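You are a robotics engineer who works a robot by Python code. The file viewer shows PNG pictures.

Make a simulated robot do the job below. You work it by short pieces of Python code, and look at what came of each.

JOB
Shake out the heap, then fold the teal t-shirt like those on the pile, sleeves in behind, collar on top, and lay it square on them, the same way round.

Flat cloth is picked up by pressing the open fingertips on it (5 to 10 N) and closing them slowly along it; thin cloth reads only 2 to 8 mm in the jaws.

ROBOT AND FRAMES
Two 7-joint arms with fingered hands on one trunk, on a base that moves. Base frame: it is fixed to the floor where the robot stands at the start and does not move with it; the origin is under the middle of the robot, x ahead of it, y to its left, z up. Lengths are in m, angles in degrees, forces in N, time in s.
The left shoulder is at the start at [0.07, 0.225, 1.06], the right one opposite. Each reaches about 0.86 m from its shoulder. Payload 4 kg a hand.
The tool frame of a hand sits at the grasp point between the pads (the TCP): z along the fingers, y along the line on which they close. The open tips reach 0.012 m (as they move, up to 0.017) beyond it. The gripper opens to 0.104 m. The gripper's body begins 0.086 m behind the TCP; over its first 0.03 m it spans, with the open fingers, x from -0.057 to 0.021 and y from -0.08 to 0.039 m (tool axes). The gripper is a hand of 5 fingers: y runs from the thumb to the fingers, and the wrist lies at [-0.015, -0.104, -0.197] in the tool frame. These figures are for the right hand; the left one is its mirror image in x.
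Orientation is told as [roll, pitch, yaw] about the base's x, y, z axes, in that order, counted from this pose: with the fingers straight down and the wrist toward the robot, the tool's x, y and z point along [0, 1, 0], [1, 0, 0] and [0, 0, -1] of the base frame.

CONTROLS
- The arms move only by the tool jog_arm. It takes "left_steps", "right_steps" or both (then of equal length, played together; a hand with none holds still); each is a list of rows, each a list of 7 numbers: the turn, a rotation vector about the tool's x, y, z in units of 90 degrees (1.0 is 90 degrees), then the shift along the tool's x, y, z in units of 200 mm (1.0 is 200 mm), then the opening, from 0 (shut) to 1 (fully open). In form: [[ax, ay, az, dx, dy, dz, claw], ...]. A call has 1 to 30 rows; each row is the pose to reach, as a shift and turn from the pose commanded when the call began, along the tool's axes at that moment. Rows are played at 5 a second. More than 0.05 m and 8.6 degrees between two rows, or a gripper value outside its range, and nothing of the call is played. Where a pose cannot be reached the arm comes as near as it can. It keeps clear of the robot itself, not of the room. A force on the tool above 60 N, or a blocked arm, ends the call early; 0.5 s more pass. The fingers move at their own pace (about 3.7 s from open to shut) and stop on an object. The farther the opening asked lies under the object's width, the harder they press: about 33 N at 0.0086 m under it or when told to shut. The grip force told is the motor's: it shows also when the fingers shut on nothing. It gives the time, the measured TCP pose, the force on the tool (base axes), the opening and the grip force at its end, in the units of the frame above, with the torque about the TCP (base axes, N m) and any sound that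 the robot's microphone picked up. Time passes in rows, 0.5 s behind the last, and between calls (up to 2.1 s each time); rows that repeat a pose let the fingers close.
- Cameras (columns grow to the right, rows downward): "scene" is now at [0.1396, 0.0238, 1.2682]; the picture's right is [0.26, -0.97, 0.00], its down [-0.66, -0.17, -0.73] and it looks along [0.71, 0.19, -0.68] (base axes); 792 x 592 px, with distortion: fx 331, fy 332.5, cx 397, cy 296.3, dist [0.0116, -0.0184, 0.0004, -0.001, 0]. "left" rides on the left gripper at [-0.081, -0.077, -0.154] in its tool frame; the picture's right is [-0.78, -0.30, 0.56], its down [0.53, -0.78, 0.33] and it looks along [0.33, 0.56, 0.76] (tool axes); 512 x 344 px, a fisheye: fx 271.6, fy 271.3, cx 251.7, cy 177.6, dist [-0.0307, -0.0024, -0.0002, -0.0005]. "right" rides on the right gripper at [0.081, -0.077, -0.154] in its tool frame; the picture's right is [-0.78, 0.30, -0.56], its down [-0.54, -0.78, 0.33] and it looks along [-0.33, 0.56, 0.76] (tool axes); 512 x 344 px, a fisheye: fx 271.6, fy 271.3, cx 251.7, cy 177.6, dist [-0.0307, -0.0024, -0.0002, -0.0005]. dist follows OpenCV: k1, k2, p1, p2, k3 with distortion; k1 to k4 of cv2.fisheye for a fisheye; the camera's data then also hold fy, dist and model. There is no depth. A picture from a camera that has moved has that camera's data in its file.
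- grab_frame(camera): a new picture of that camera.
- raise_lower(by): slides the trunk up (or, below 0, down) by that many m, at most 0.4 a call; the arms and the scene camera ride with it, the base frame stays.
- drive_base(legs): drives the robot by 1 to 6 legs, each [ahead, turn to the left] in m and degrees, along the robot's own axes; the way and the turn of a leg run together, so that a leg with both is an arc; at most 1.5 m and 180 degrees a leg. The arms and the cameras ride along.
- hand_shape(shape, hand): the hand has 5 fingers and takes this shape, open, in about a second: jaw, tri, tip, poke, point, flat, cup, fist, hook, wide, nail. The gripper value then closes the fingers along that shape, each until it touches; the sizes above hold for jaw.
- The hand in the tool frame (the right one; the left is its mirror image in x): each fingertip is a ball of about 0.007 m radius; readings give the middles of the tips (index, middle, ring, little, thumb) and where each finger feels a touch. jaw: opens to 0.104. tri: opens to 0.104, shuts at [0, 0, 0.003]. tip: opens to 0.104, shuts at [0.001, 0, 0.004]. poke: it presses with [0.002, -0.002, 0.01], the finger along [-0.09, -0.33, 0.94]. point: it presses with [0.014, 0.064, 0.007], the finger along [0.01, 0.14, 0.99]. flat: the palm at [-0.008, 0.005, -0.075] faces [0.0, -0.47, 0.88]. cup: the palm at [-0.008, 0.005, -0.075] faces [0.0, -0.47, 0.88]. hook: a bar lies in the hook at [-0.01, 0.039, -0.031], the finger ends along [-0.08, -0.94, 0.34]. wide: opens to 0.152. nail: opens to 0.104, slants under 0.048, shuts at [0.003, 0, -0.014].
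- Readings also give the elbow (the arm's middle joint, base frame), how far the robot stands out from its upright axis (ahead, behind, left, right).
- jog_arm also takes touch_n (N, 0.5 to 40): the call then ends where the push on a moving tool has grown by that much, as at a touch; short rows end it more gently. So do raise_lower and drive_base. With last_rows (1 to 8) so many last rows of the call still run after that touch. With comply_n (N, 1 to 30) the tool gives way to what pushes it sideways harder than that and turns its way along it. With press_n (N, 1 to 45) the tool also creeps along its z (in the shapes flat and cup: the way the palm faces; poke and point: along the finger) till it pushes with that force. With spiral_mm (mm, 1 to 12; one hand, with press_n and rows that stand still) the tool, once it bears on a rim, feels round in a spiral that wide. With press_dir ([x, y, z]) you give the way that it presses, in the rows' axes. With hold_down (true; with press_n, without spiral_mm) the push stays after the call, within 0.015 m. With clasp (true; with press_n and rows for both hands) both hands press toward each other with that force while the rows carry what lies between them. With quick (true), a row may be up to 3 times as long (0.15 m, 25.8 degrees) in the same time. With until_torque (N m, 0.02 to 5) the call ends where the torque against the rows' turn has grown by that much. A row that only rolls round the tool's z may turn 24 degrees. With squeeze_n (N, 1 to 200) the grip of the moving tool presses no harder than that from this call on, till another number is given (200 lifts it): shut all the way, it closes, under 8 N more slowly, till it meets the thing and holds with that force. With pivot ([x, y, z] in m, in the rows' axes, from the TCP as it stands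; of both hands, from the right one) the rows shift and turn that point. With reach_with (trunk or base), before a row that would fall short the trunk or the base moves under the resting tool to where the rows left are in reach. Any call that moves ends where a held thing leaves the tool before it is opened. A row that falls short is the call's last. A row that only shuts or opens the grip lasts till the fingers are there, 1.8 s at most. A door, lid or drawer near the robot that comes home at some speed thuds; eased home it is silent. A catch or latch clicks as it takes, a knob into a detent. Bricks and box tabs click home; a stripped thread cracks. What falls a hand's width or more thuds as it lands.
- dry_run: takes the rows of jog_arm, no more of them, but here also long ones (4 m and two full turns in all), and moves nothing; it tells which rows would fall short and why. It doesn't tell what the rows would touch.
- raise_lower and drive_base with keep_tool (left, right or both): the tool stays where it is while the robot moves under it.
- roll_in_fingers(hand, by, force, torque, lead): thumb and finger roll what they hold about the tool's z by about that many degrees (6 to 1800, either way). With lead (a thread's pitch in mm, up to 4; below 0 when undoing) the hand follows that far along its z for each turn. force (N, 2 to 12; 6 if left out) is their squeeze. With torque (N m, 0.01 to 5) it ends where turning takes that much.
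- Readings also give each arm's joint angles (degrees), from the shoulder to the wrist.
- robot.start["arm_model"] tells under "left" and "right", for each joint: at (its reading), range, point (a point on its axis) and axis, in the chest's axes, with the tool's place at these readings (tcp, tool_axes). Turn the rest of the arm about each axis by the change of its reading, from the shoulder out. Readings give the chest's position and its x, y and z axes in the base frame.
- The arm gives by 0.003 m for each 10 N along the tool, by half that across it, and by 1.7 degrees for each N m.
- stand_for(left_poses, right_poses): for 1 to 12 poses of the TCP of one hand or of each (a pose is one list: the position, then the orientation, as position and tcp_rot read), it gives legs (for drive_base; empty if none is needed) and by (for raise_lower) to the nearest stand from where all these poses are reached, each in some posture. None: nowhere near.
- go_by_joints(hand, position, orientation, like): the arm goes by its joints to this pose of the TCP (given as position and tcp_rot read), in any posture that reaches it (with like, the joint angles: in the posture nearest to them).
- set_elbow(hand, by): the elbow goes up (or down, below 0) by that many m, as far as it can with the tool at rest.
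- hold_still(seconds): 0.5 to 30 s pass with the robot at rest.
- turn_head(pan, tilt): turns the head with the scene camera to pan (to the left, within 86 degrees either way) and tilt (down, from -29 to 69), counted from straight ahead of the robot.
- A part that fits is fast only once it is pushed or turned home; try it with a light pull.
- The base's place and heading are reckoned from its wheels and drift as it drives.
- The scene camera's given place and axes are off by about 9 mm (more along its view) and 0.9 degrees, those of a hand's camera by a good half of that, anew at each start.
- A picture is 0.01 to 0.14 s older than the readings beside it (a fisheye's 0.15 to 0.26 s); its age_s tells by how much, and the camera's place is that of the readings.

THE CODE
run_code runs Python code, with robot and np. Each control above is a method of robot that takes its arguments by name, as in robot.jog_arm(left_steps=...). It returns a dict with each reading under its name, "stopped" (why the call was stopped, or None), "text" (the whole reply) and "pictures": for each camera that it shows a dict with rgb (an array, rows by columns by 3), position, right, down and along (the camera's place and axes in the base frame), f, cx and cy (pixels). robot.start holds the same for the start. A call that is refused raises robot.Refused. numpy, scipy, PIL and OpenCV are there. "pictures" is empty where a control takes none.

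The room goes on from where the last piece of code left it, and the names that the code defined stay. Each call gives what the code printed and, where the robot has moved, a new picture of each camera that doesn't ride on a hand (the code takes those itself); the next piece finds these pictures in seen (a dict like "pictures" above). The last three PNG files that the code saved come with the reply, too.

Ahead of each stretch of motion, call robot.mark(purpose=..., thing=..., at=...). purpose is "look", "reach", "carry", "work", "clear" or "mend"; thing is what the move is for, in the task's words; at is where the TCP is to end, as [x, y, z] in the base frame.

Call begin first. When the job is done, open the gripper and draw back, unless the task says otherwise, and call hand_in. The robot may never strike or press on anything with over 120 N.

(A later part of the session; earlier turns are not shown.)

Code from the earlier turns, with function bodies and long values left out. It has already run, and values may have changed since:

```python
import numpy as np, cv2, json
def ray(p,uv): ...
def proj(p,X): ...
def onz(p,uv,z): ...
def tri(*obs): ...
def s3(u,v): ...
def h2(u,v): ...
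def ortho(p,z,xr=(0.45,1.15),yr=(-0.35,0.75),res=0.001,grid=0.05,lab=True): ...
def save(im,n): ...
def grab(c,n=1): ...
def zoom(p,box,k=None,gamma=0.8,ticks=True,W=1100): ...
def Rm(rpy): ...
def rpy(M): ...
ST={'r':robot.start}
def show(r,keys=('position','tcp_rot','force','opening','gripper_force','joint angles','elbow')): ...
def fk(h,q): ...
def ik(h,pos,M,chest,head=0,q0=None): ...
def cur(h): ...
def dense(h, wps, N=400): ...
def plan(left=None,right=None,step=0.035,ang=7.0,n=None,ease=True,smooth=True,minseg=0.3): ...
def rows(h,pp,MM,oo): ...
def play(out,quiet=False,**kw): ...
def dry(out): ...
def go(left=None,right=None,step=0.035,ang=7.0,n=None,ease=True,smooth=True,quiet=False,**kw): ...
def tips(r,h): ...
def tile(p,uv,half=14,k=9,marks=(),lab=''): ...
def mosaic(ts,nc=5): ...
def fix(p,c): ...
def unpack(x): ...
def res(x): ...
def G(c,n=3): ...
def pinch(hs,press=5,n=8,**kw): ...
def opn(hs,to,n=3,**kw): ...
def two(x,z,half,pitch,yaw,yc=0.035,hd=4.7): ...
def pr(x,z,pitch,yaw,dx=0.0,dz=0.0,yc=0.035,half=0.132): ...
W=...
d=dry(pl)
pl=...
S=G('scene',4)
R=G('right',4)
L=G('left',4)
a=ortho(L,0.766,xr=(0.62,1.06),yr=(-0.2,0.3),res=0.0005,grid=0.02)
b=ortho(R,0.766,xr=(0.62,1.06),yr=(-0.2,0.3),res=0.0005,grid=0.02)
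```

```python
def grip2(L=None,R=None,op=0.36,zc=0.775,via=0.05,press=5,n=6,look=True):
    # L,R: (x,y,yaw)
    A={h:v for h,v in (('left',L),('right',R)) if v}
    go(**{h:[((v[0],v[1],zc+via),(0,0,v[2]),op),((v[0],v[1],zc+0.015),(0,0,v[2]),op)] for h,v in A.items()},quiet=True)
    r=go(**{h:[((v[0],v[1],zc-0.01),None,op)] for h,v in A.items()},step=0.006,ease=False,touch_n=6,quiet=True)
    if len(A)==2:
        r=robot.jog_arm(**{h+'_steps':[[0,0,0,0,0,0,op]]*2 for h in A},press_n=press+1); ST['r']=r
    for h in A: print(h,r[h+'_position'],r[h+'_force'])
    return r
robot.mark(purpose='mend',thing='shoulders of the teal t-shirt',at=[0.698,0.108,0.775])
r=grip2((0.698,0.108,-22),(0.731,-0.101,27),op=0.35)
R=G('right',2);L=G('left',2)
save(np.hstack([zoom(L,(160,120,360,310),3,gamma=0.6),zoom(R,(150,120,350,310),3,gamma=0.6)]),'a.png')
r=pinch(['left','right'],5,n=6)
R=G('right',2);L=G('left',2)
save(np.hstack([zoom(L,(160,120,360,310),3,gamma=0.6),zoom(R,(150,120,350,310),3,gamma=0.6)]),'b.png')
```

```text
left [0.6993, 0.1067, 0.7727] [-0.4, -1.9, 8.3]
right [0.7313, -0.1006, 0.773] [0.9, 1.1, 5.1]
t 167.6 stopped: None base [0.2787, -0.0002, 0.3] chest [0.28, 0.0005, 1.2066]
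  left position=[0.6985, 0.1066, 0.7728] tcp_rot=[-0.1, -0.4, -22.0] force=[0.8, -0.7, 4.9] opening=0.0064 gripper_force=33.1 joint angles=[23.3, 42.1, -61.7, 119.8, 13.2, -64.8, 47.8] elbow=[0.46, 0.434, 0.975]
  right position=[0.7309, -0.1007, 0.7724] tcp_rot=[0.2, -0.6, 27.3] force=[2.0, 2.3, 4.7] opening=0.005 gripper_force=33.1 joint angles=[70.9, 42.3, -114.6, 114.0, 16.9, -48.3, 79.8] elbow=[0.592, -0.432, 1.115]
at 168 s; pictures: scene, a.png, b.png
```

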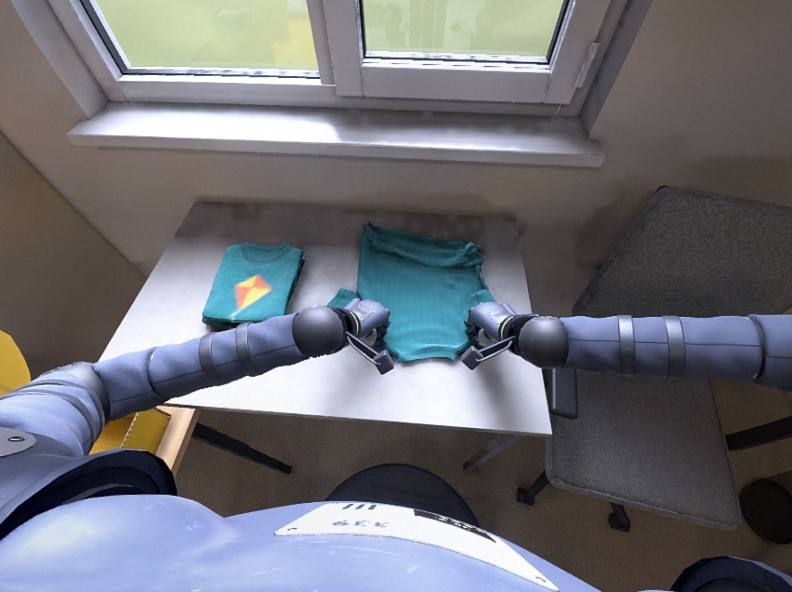

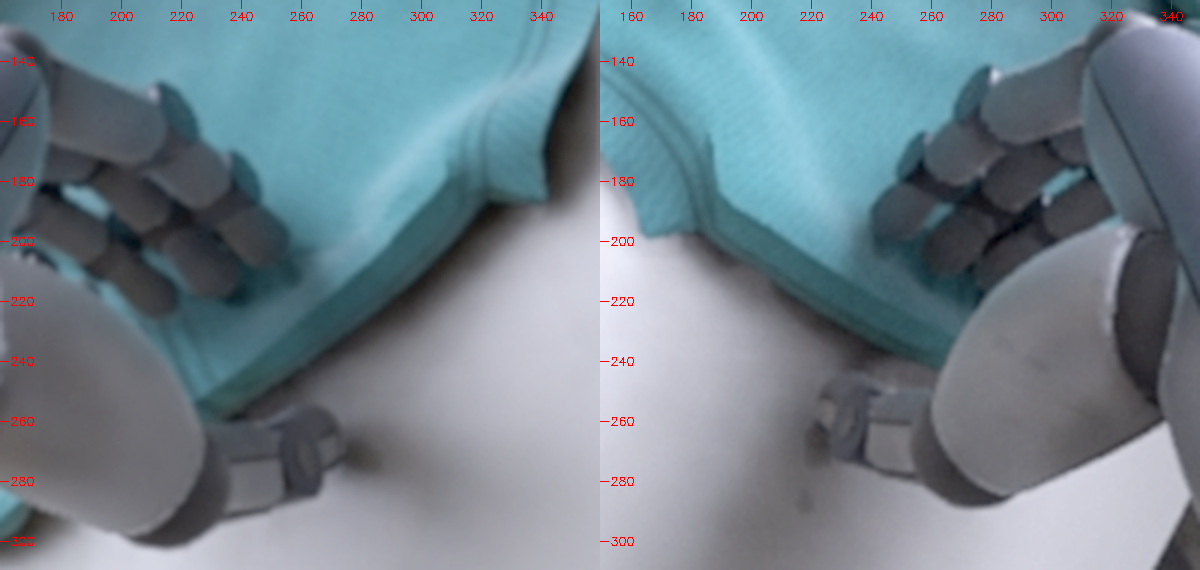

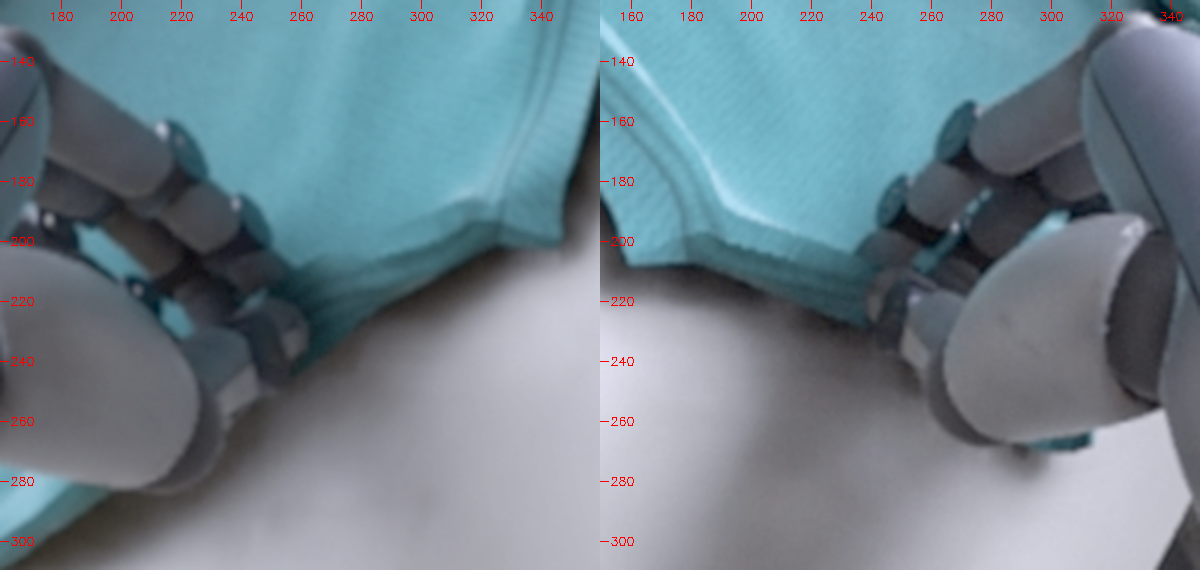

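```python
def sh(x,z,pitch,yaw=25,half=0.105,hd=4.7,y0=0.035):
    return two(x,z,half,pitch,yaw,yc=y0+(x-0.75)*0.08,hd=hd)
W=[sh(0.73,0.86,-3,hd=8,y0=0.01),sh(0.80,1.05,-12,hd=6,y0=0.03),sh(0.85,1.24,-28)]
pl=plan(left=[w[0] for w in W],right=[w[1] for w in W],step=0.03)
d=dry(pl)
if 'every row' in d['text']:
    robot.mark(purpose='mend',thing='teal t-shirt: lift it by the shoulders',at=list(W[-1][0][0]))
    r=play(pl)
    if min(r['left_opening'],r['right_opening'])>0.0012:
        offs=[(0.0,0.045),(0.02,-0.04),(-0.015,0.055),(0.02,-0.04),(-0.015,0.055),(0.02,-0.04),(0.0,0.0),(0.0,0.0)]
        out={}
        for h in ('left','right'):
            p,M=cur(h); out[h]=(np.array([p+[dx,0,dz] for dx,dz in offs]),np.array([M]*len(offs)),np.zeros(len(offs)))
        d=dry(out)
        if 'every row' in d['text']:
            robot.mark(purpose='work',thing='teal t-shirt: shake it out',at=list(W[-1][0][0]))
            r=play(out,quick=True)
    S=G('scene',1);R=G('right',1);L=G('left',1)
    save(zoom(S,(260,20,620,300),3,gamma=0.55),'s.png');save(zoom(R,(0,0,360,344),2,gamma=0.6),'r.png');save(zoom(L,(150,0,512,344),2,gamma=0.6),'l.png')
```

```text
dry 21 rows: every row is in reach
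left fingertips at the last pose, as now bent (base frame): [[0.853, 0.139, 1.238], [0.855, 0.154, 1.238], [0.857, 0.172, 1.239], [0.859, 0.187, 1.251], [0.841, 0.146, 1.237]]
right fingertips at the last pose, as now bent (base frame): [[0.867, -0.049, 1.238], [0.872, -0.065, 1.238], [0.878, -0.08, 1.239], [0.882, -0.095, 1.25], [0.861, -0.058, 1.239]]
t 172.6 stopped: None base [0.2787, -0.0002, 0.3] chest [0.2815, 0.0007, 1.2075]
  left position=[0.8439, 0.1475, 1.2365] tcp_rot=[0.4, -27.5, -20.2] force=[-1.8, -0.1, -1.4] opening=0.0 gripper_force=32.8 joint angles=[71.1, 38.9, -32.9, 118.8, 50.5, -87.7, 34.7] elbow=[0.605, 0.425, 1.138]
  right position=[0.8614, -0.0586, 1.2363] tcp_rot=[-0.3, -27.5, 29.7] force=[1.2, 0.5, -1.0] opening=0.0016 gripper_force=32.5 joint angles=[118.0, 44.2, -95.5, 111.4, 65.6, -48.6, 54.9] elbow=[0.574, -0.439, 1.323]
at 173 s; pictures: scene, s.png, r.png, l.png
```

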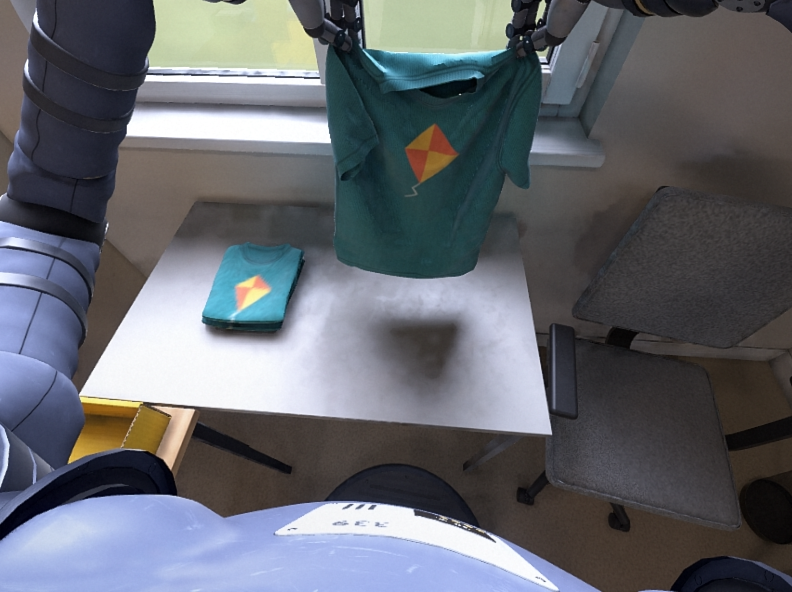

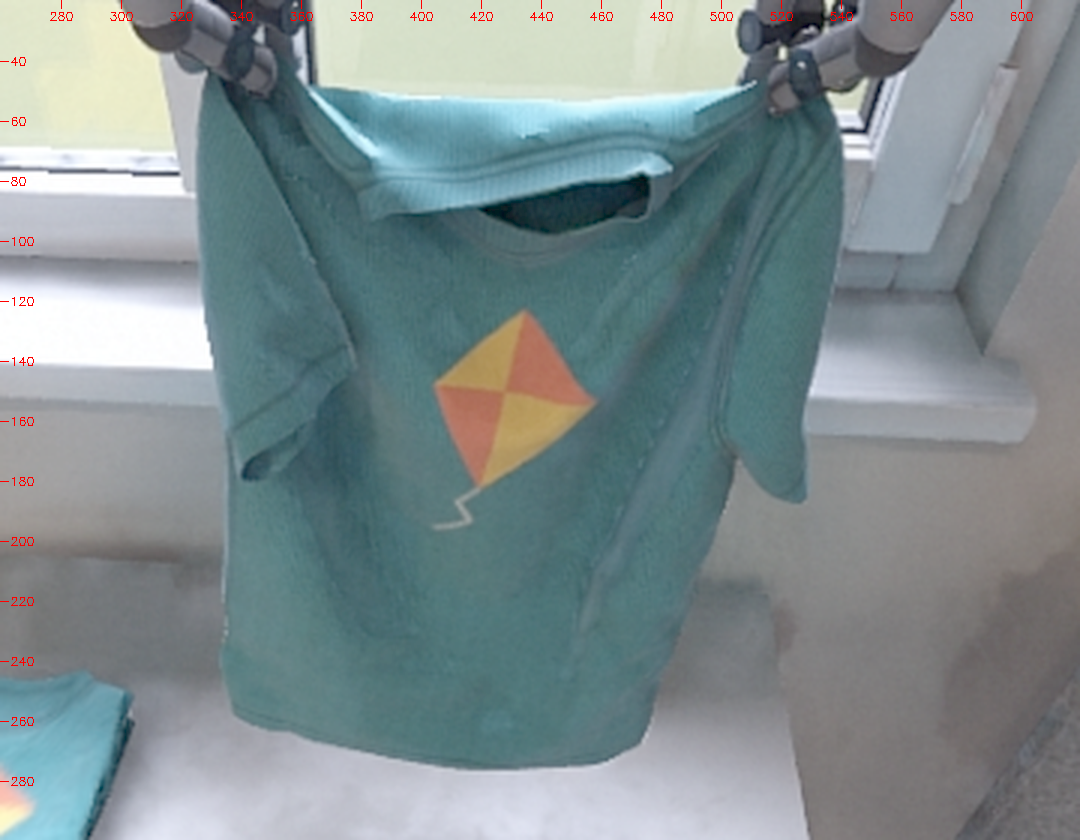

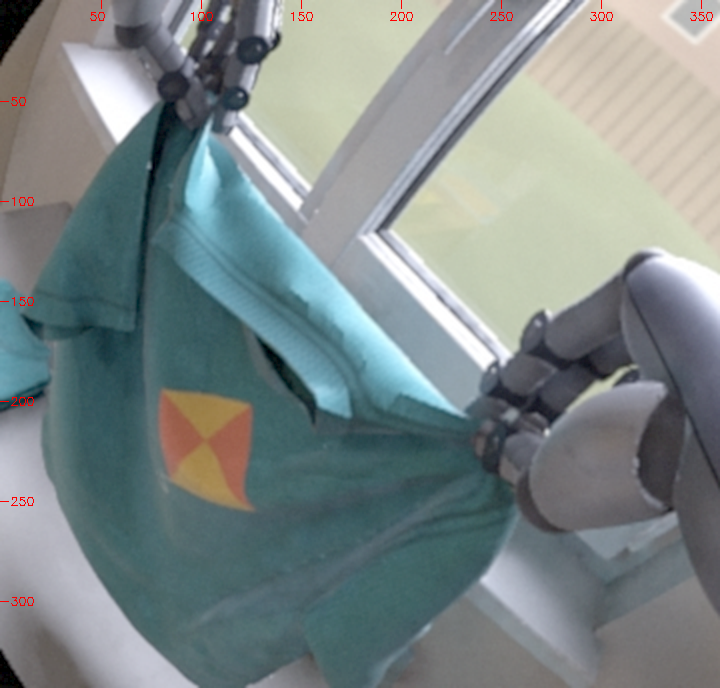

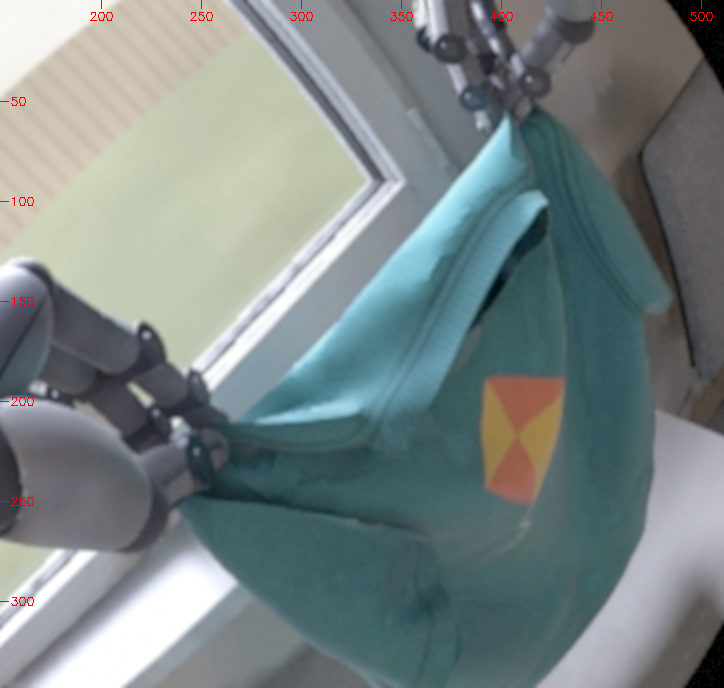

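```python
print(ST['r']['left_fingertips'],ST['r']['right_fingertips'])
robot.mark(purpose='work',thing='left sleeve of the teal t-shirt: swing it out',at=[0.85,0.148,1.22])
pl=plan(left=[((0.85,0.148,1.215),(0,-15,-62),0)],right=[((0.868,-0.056,1.215),(0,-22,30),0)],ang=6)
d=dry(pl)
if 'every row' in d['text']: r=play(pl)
S=G('scene',1);R=G('right',1);L=G('left',1)
save(zoom(S,(260,20,620,300),3,gamma=0.55),'s.png');save(zoom(R,(0,0,360,344),2,gamma=0.6),'r.png');save(zoom(L,(150,0,512,344),2,gamma=0.6),'l.png')
```

```text
[[-0.0066, 0.0137, 0.0066], [0.0114, 0.0036, 0.0018], [0.0277, 0.0017, 0.0], [0.0423, 0.0039, -0.013], [-0.0038, 0.0013, 0.0007]] [[0.0062, 0.0091, 0.0037], [-0.01, 0.0069, 0.0034], [-0.0267, 0.0033, 0.0003], [-0.0433, 0.0042, -0.0116], [0.0014, 0.0012, -0.0014]]
dry 10 rows: every row is in reach
left fingertips at the last pose, as now bent (base frame): [[0.849, 0.132, 1.212], [0.861, 0.149, 1.214], [0.875, 0.159, 1.215], [0.887, 0.167, 1.227], [0.846, 0.144, 1.215]]
right fingertips at the last pose, as now bent (base frame): [[0.872, -0.045, 1.215], [0.879, -0.061, 1.215], [0.883, -0.078, 1.216], [0.889, -0.093, 1.228], [0.867, -0.055, 1.216]]
t 176.3 stopped: None base [0.2787, -0.0002, 0.3] chest [0.2814, 0.0009, 1.2075]
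  left position=[0.8499, 0.1476, 1.2147] tcp_rot=[0.0, -15.3, -61.9] force=[-0.2, -0.2, -0.7] opening=0.0 gripper_force=33.1 joint angles=[73.7, 34.9, -29.7, 91.2, 88.2, -89.3, -14.2] elbow=[0.62, 0.407, 1.147]
  right position=[0.8681, -0.056, 1.2153] tcp_rot=[0.0, -22.2, 30.2] force=[0.1, -0.8, -0.2] opening=0.0016 gripper_force=32.9 joint angles=[116.8, 41.8, -96.2, 107.6, 71.4, -49.7, 49.7] elbow=[0.585, -0.429, 1.323]
at 177 s; pictures: scene, s.png, r.png, l.png
```

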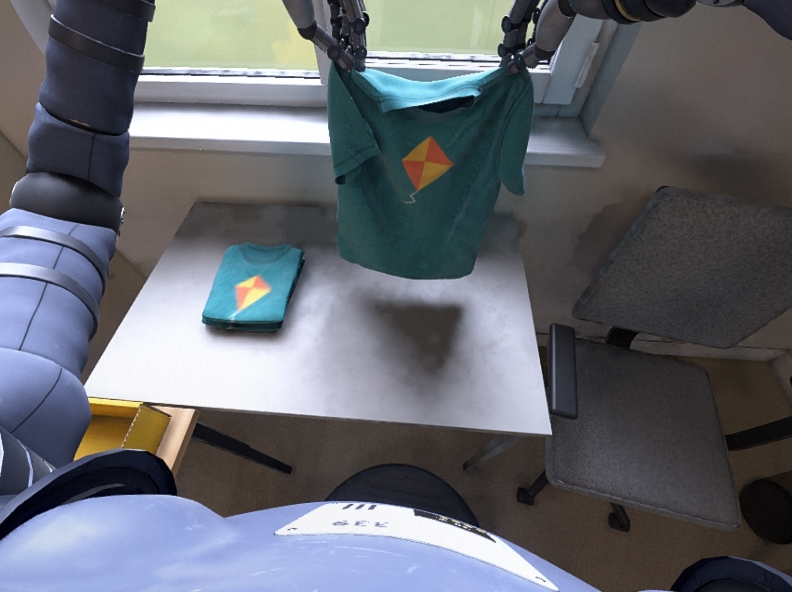

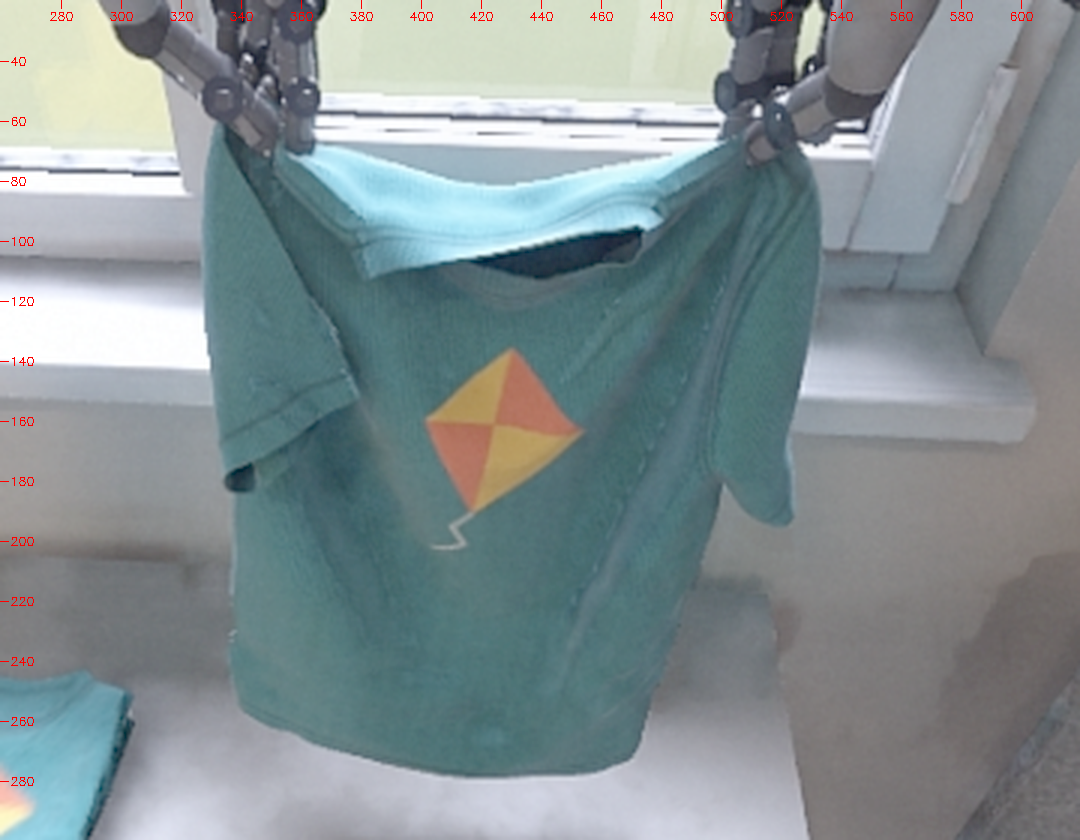

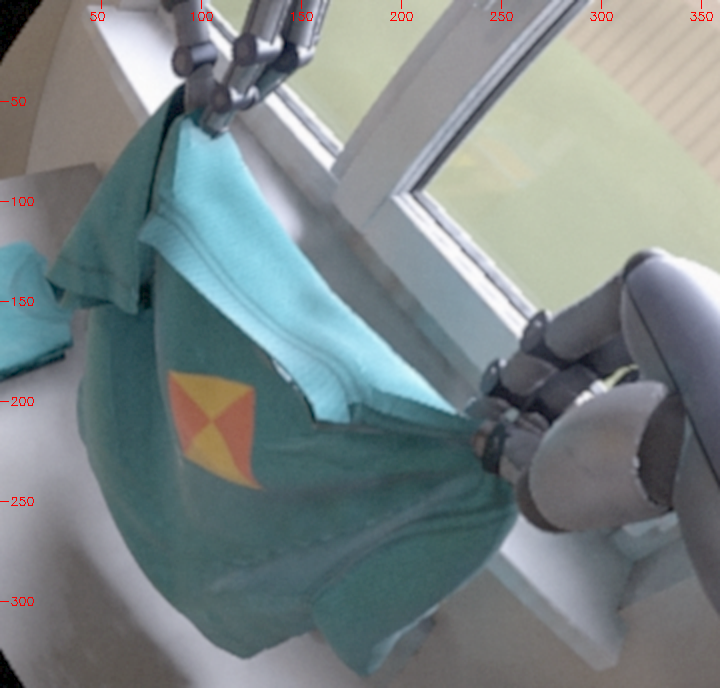

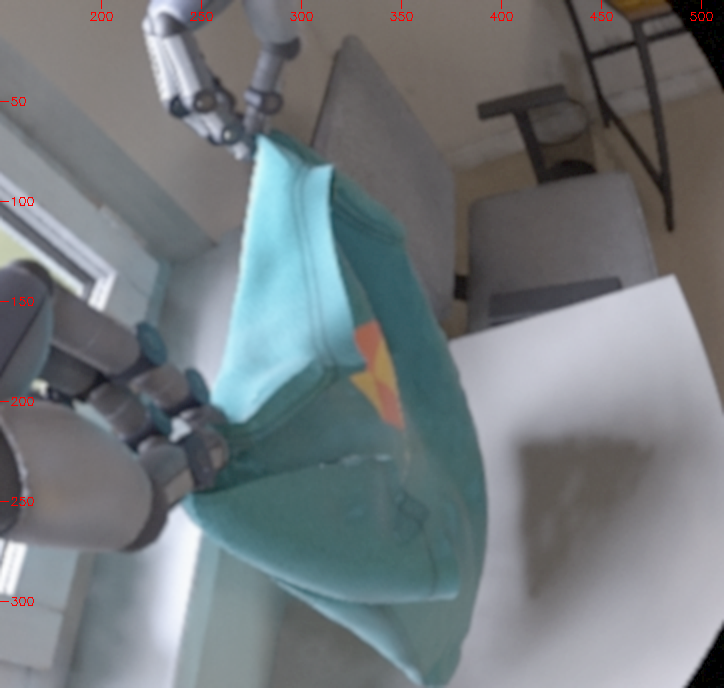

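```python
S=G('scene',3);R=G('right',3);L=G('left',3)
print('cuff top',tri((S,(379,152)),(R,(68,156))),'cuff low',tri((S,(335,182)),(R,(25,143)),(L,(378,298))))
print('kite',tri((S,(430,136)),(R,(126,191)),(L,(338,160))),tri((S,(417,190)),(R,(86,220)),(L,(352,214))))
print('hem L',tri((S,(341,256)),(L,(369,343))),'hem R',tri((S,(471,273)),(R,(122,328))))
print('R sleeve',tri((S,(522,194)),(R,(183,338))))
print('collar',tri((S,(384,112)),(R,(70,118)),(L,(332,184))))
save(zoom(S,(320,120,540,290),5,gamma=0.5),'s.png');save(zoom(R,(0,40,280,344),3,gamma=0.55),'r.png');save(zoom(L,(230,60,420,344),3,gamma=0.55),'l.png')
```

```text
cuff top (array([0.8296, 0.1071, 1.1144]), array([0.001, 0.001])) cuff low (array([0.7963, 0.1675, 1.0805]), array([0.0019, 0.002 , 0.0017]))
kite (array([0.8402, 0.035 , 1.1397]), array([0.003 , 0.0116, 0.0109])) (array([0.8451, 0.0557, 1.0475]), array([0.0043, 0.0039, 0.0023]))
hem L (array([0.8662, 0.2167, 0.8259]), array([0.0001, 0.0001])) hem R (array([ 0.8824, -0.0737,  0.807 ]), array([0.0021, 0.0021]))
R sleeve (array([ 0.8542, -0.1132,  1.0516]), array([0.0015, 0.0015]))
collar (array([0.8113, 0.0953, 1.1803]), array([0.0015, 0.0005, 0.0011]))
at 177 s; pictures: s.png, r.png, l.png
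```

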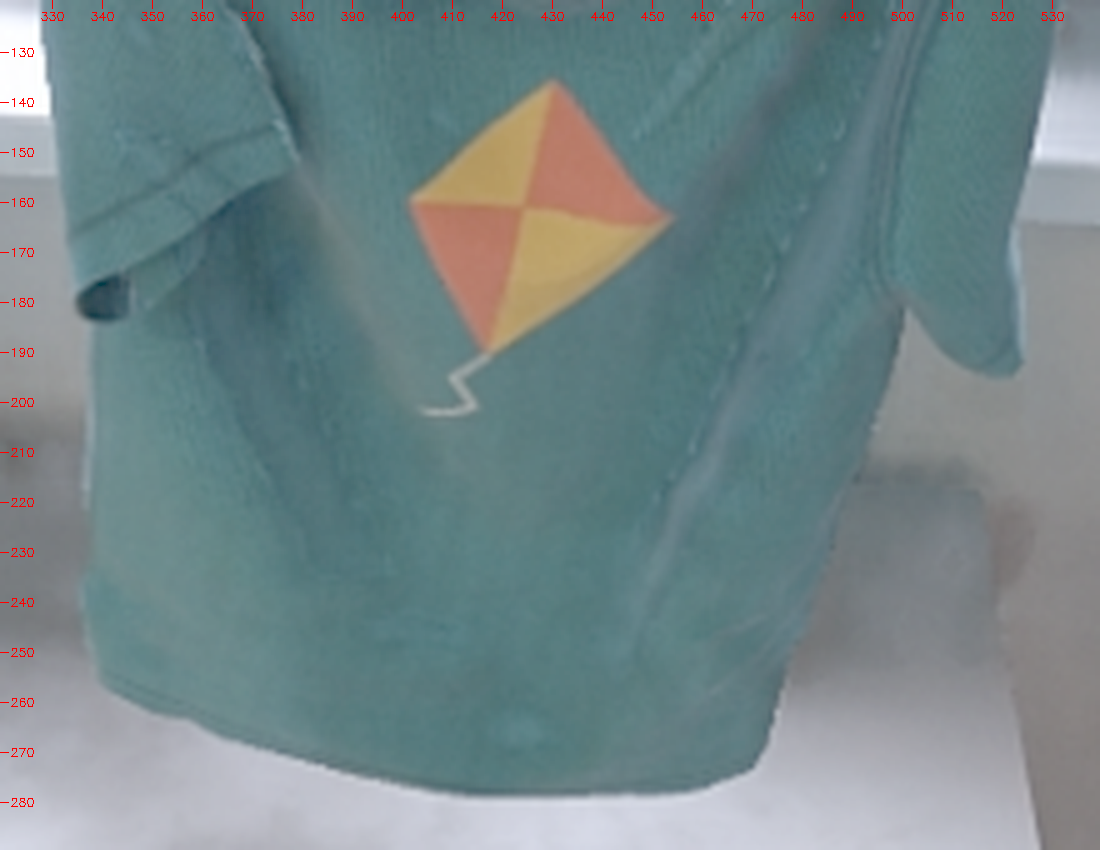

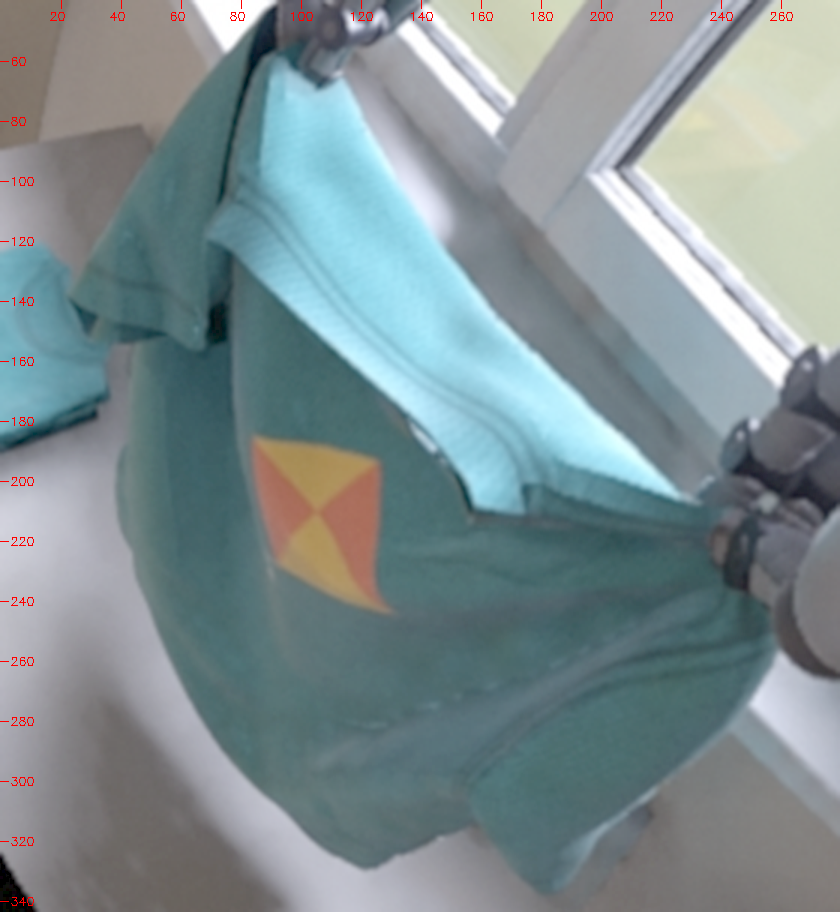

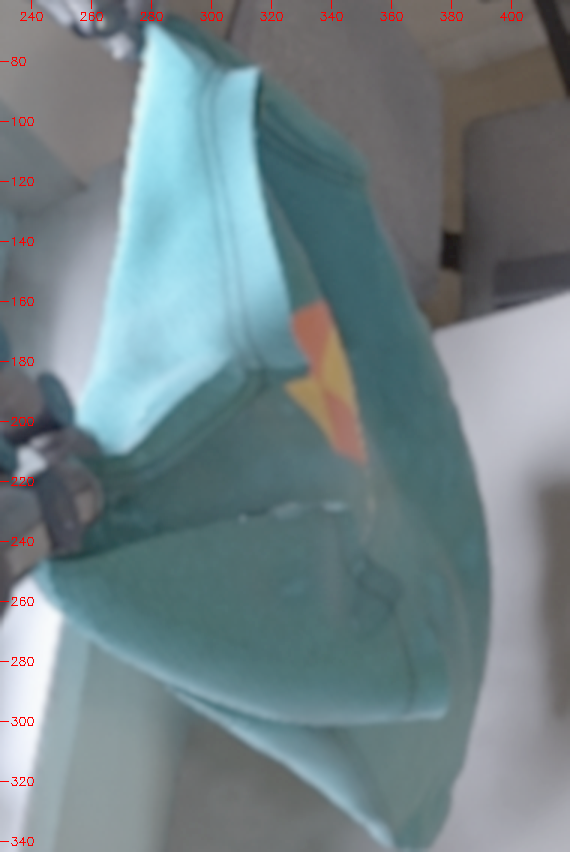

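```python
def sh2(x,y,z,pitch,hd,yl=45,yr=30,half=0.104):
    a,b=two(x,z,half,pitch,0,yc=y,hd=hd)
    return (a[0],(0,pitch,-yl+hd),0),(b[0],(0,pitch,yr+hd),0)
W=[sh2(0.925,0.055,1.19,-25,0,48),sh2(0.925,0.058,1.14,-24,-2,45),sh2(0.85,0.072,1.05,-18,-5,40),sh2(0.755,0.092,0.965,-10,-7,35),sh2(0.675,0.108,0.905,-8,-6,33),sh2(0.635,0.068,0.845,-10,0,32),sh2(0.60,0.022,0.797,-14,4.7,30)]
pl=plan(left=[w[0] for w in W],right=[w[1] for w in W],step=0.024)
d=dry(pl)
if 'every row' in d['text']:
    robot.mark(purpose='work',thing='teal t-shirt: lay it flat, face down',at=list(W[-1][0][0]))
    r=play(pl)
    S=G('scene',3);R=G('right',3);L=G('left',3)
    save(zoom(S,(280,200,580,450),4,gamma=0.7),'s.png');save(zoom(R,(0,0,400,344),2,gamma=0.6),'r.png');save(zoom(L,(110,0,512,344),2,gamma=0.6),'l.png')
```

```text
dry 35 rows: every row is in reach
left fingertips at the last pose, as now bent (base frame): [[0.6, 0.114, 0.795], [0.599, 0.135, 0.796], [0.604, 0.151, 0.798], [0.609, 0.164, 0.81], [0.59, 0.122, 0.798]]
right fingertips at the last pose, as now bent (base frame): [[0.611, -0.07, 0.796], [0.619, -0.085, 0.796], [0.624, -0.102, 0.798], [0.633, -0.115, 0.81], [0.607, -0.08, 0.798]]
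t 185.1 stopped: None base [0.2787, -0.0002, 0.3] chest [0.2817, 0.0011, 1.2072]
  left position=[0.5905, 0.1254, 0.797] tcp_rot=[0.1, -13.9, -25.4] force=[1.0, 0.4, -0.4] opening=0.0 gripper_force=33.6 joint angles=[-27.2, 38.7, -30.1, 137.7, -8.0, -46.7, 29.6] elbow=[0.245, 0.424, 0.965]
  right position=[0.6087, -0.0826, 0.7969] tcp_rot=[-0.2, -13.8, 34.6] force=[1.0, -0.1, 0.7] opening=0.0016 gripper_force=32.6 joint angles=[60.6, 48.5, -123.9, 134.4, -21.9, -61.5, 92.8] elbow=[0.548, -0.46, 1.084]
at 185 s; pictures: scene, s.png, r.png, l.png
```

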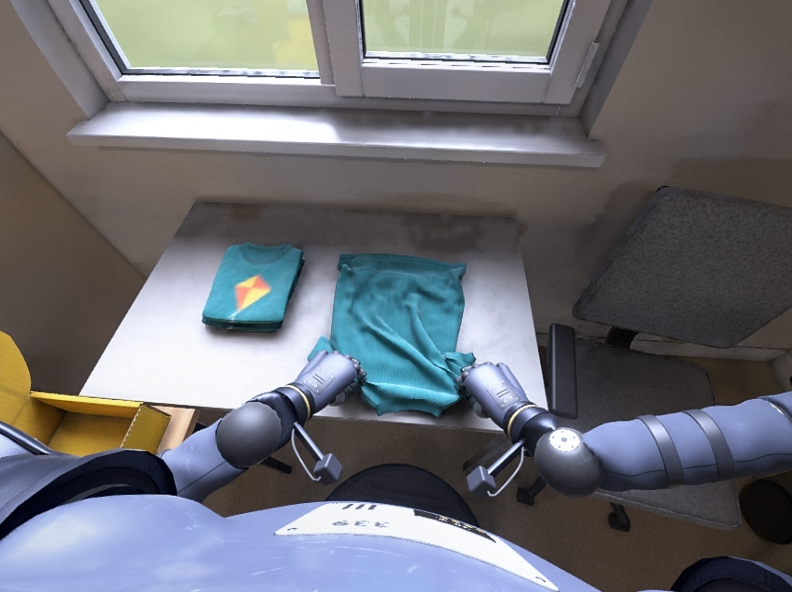

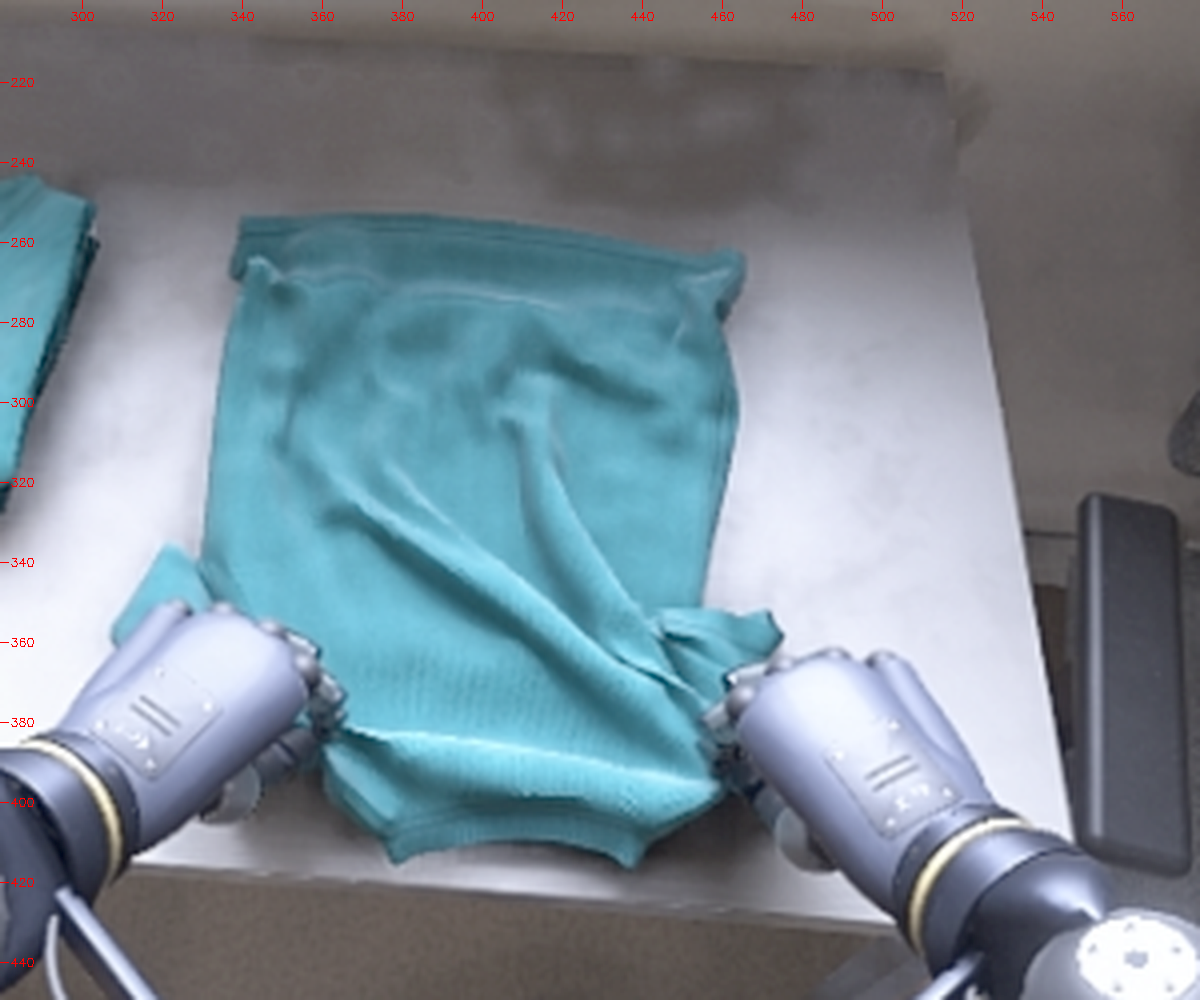

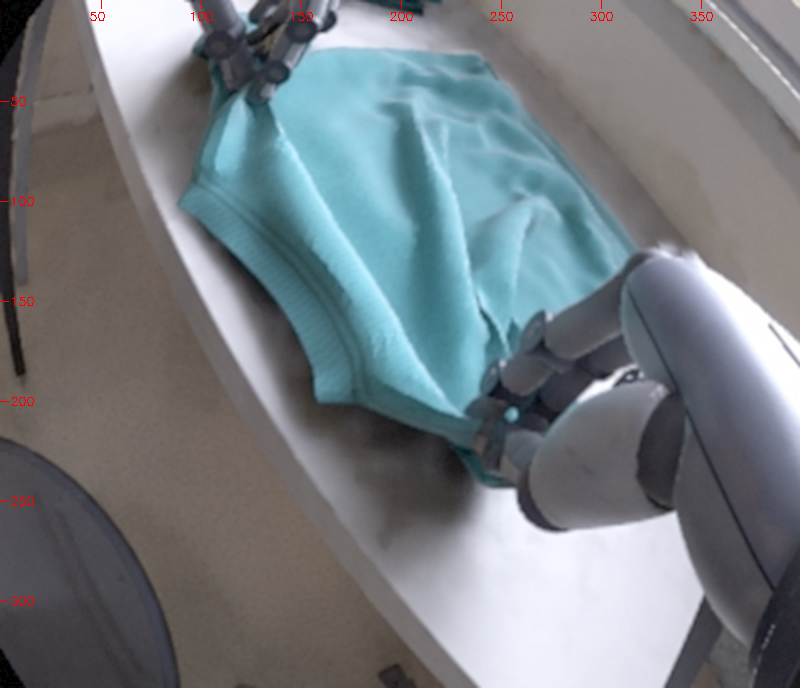

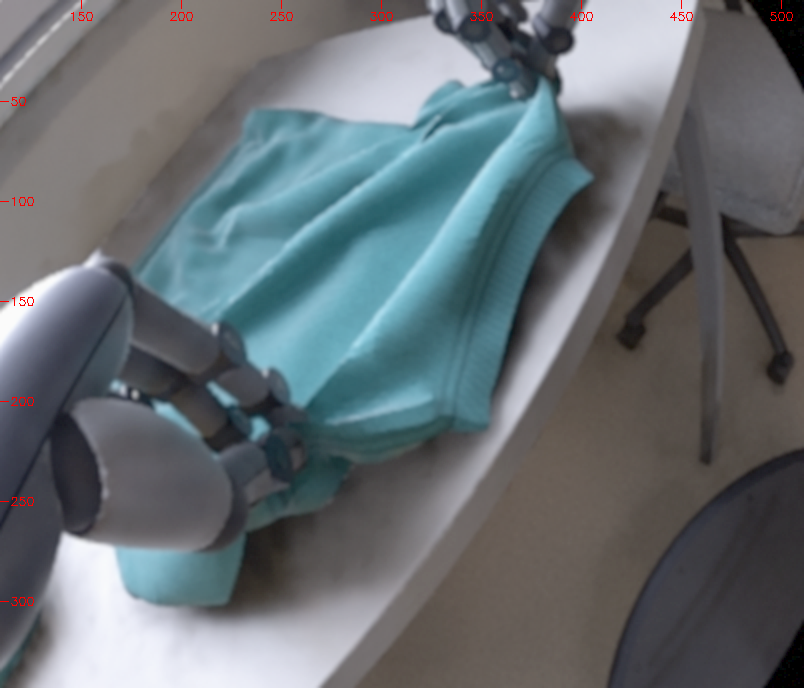

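```python
robot.mark(purpose='clear',thing='shoulders of the teal t-shirt',at=[0.59,0.125,0.797])
opn(['left','right'],0.35,n=1)
robot.mark(purpose='reach',thing='sleeves of the teal t-shirt',at=[0.68,0.25,0.92])
pl=plan(left=[((0.585,0.135,0.85),(0,-10,-28),0.38),((0.68,0.26,0.92),(0,0,-55),0.38)],right=[((0.603,-0.09,0.85),(0,-10,36),0.38),((0.70,-0.18,0.92),(0,0,55),0.38)])
r=play(pl,quiet=True)
r=robot.set_elbow(hand='left',by=0.10); show(r)
S=G('scene',4);R=G('right',4);L=G('left',4)
save(ortho(S,0.766,xr=(0.53,1.03),yr=(-0.2,0.32),res=0.0005,grid=0.02),'os.png');save(zoom(R,(0,0,360,344),3,gamma=0.6),'r.png');save(zoom(L,(150,0,512,344),3,gamma=0.6),'l.png')
```

```text
t 190.0 stopped: None base [0.2787, -0.0002, 0.3] chest [0.2811, 0.0008, 1.2073]
  left position=[0.5872, 0.1296, 0.8285] tcp_rot=[-0.2, -12.0, -26.6] force=[0.3, -0.6, -0.9] opening=0.0376 gripper_force=0.2 joint angles=[34.4, 62.6, -95.7, 143.6, -18.5, -62.1, 77.5] elbow=[0.444, 0.51, 1.067]
  right position=[0.6031, -0.0882, 0.8411] tcp_rot=[-0.1, -10.8, 36.0] force=[0.4, -0.4, 1.3] opening=0.0388 gripper_force=0.1 joint angles=[68.6, 51.3, -123.7, 142.3, -10.4, -62.3, 87.1] elbow=[0.553, -0.471, 1.117]
at 190 s; pictures: scene, os.png, r.png, l.png
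```

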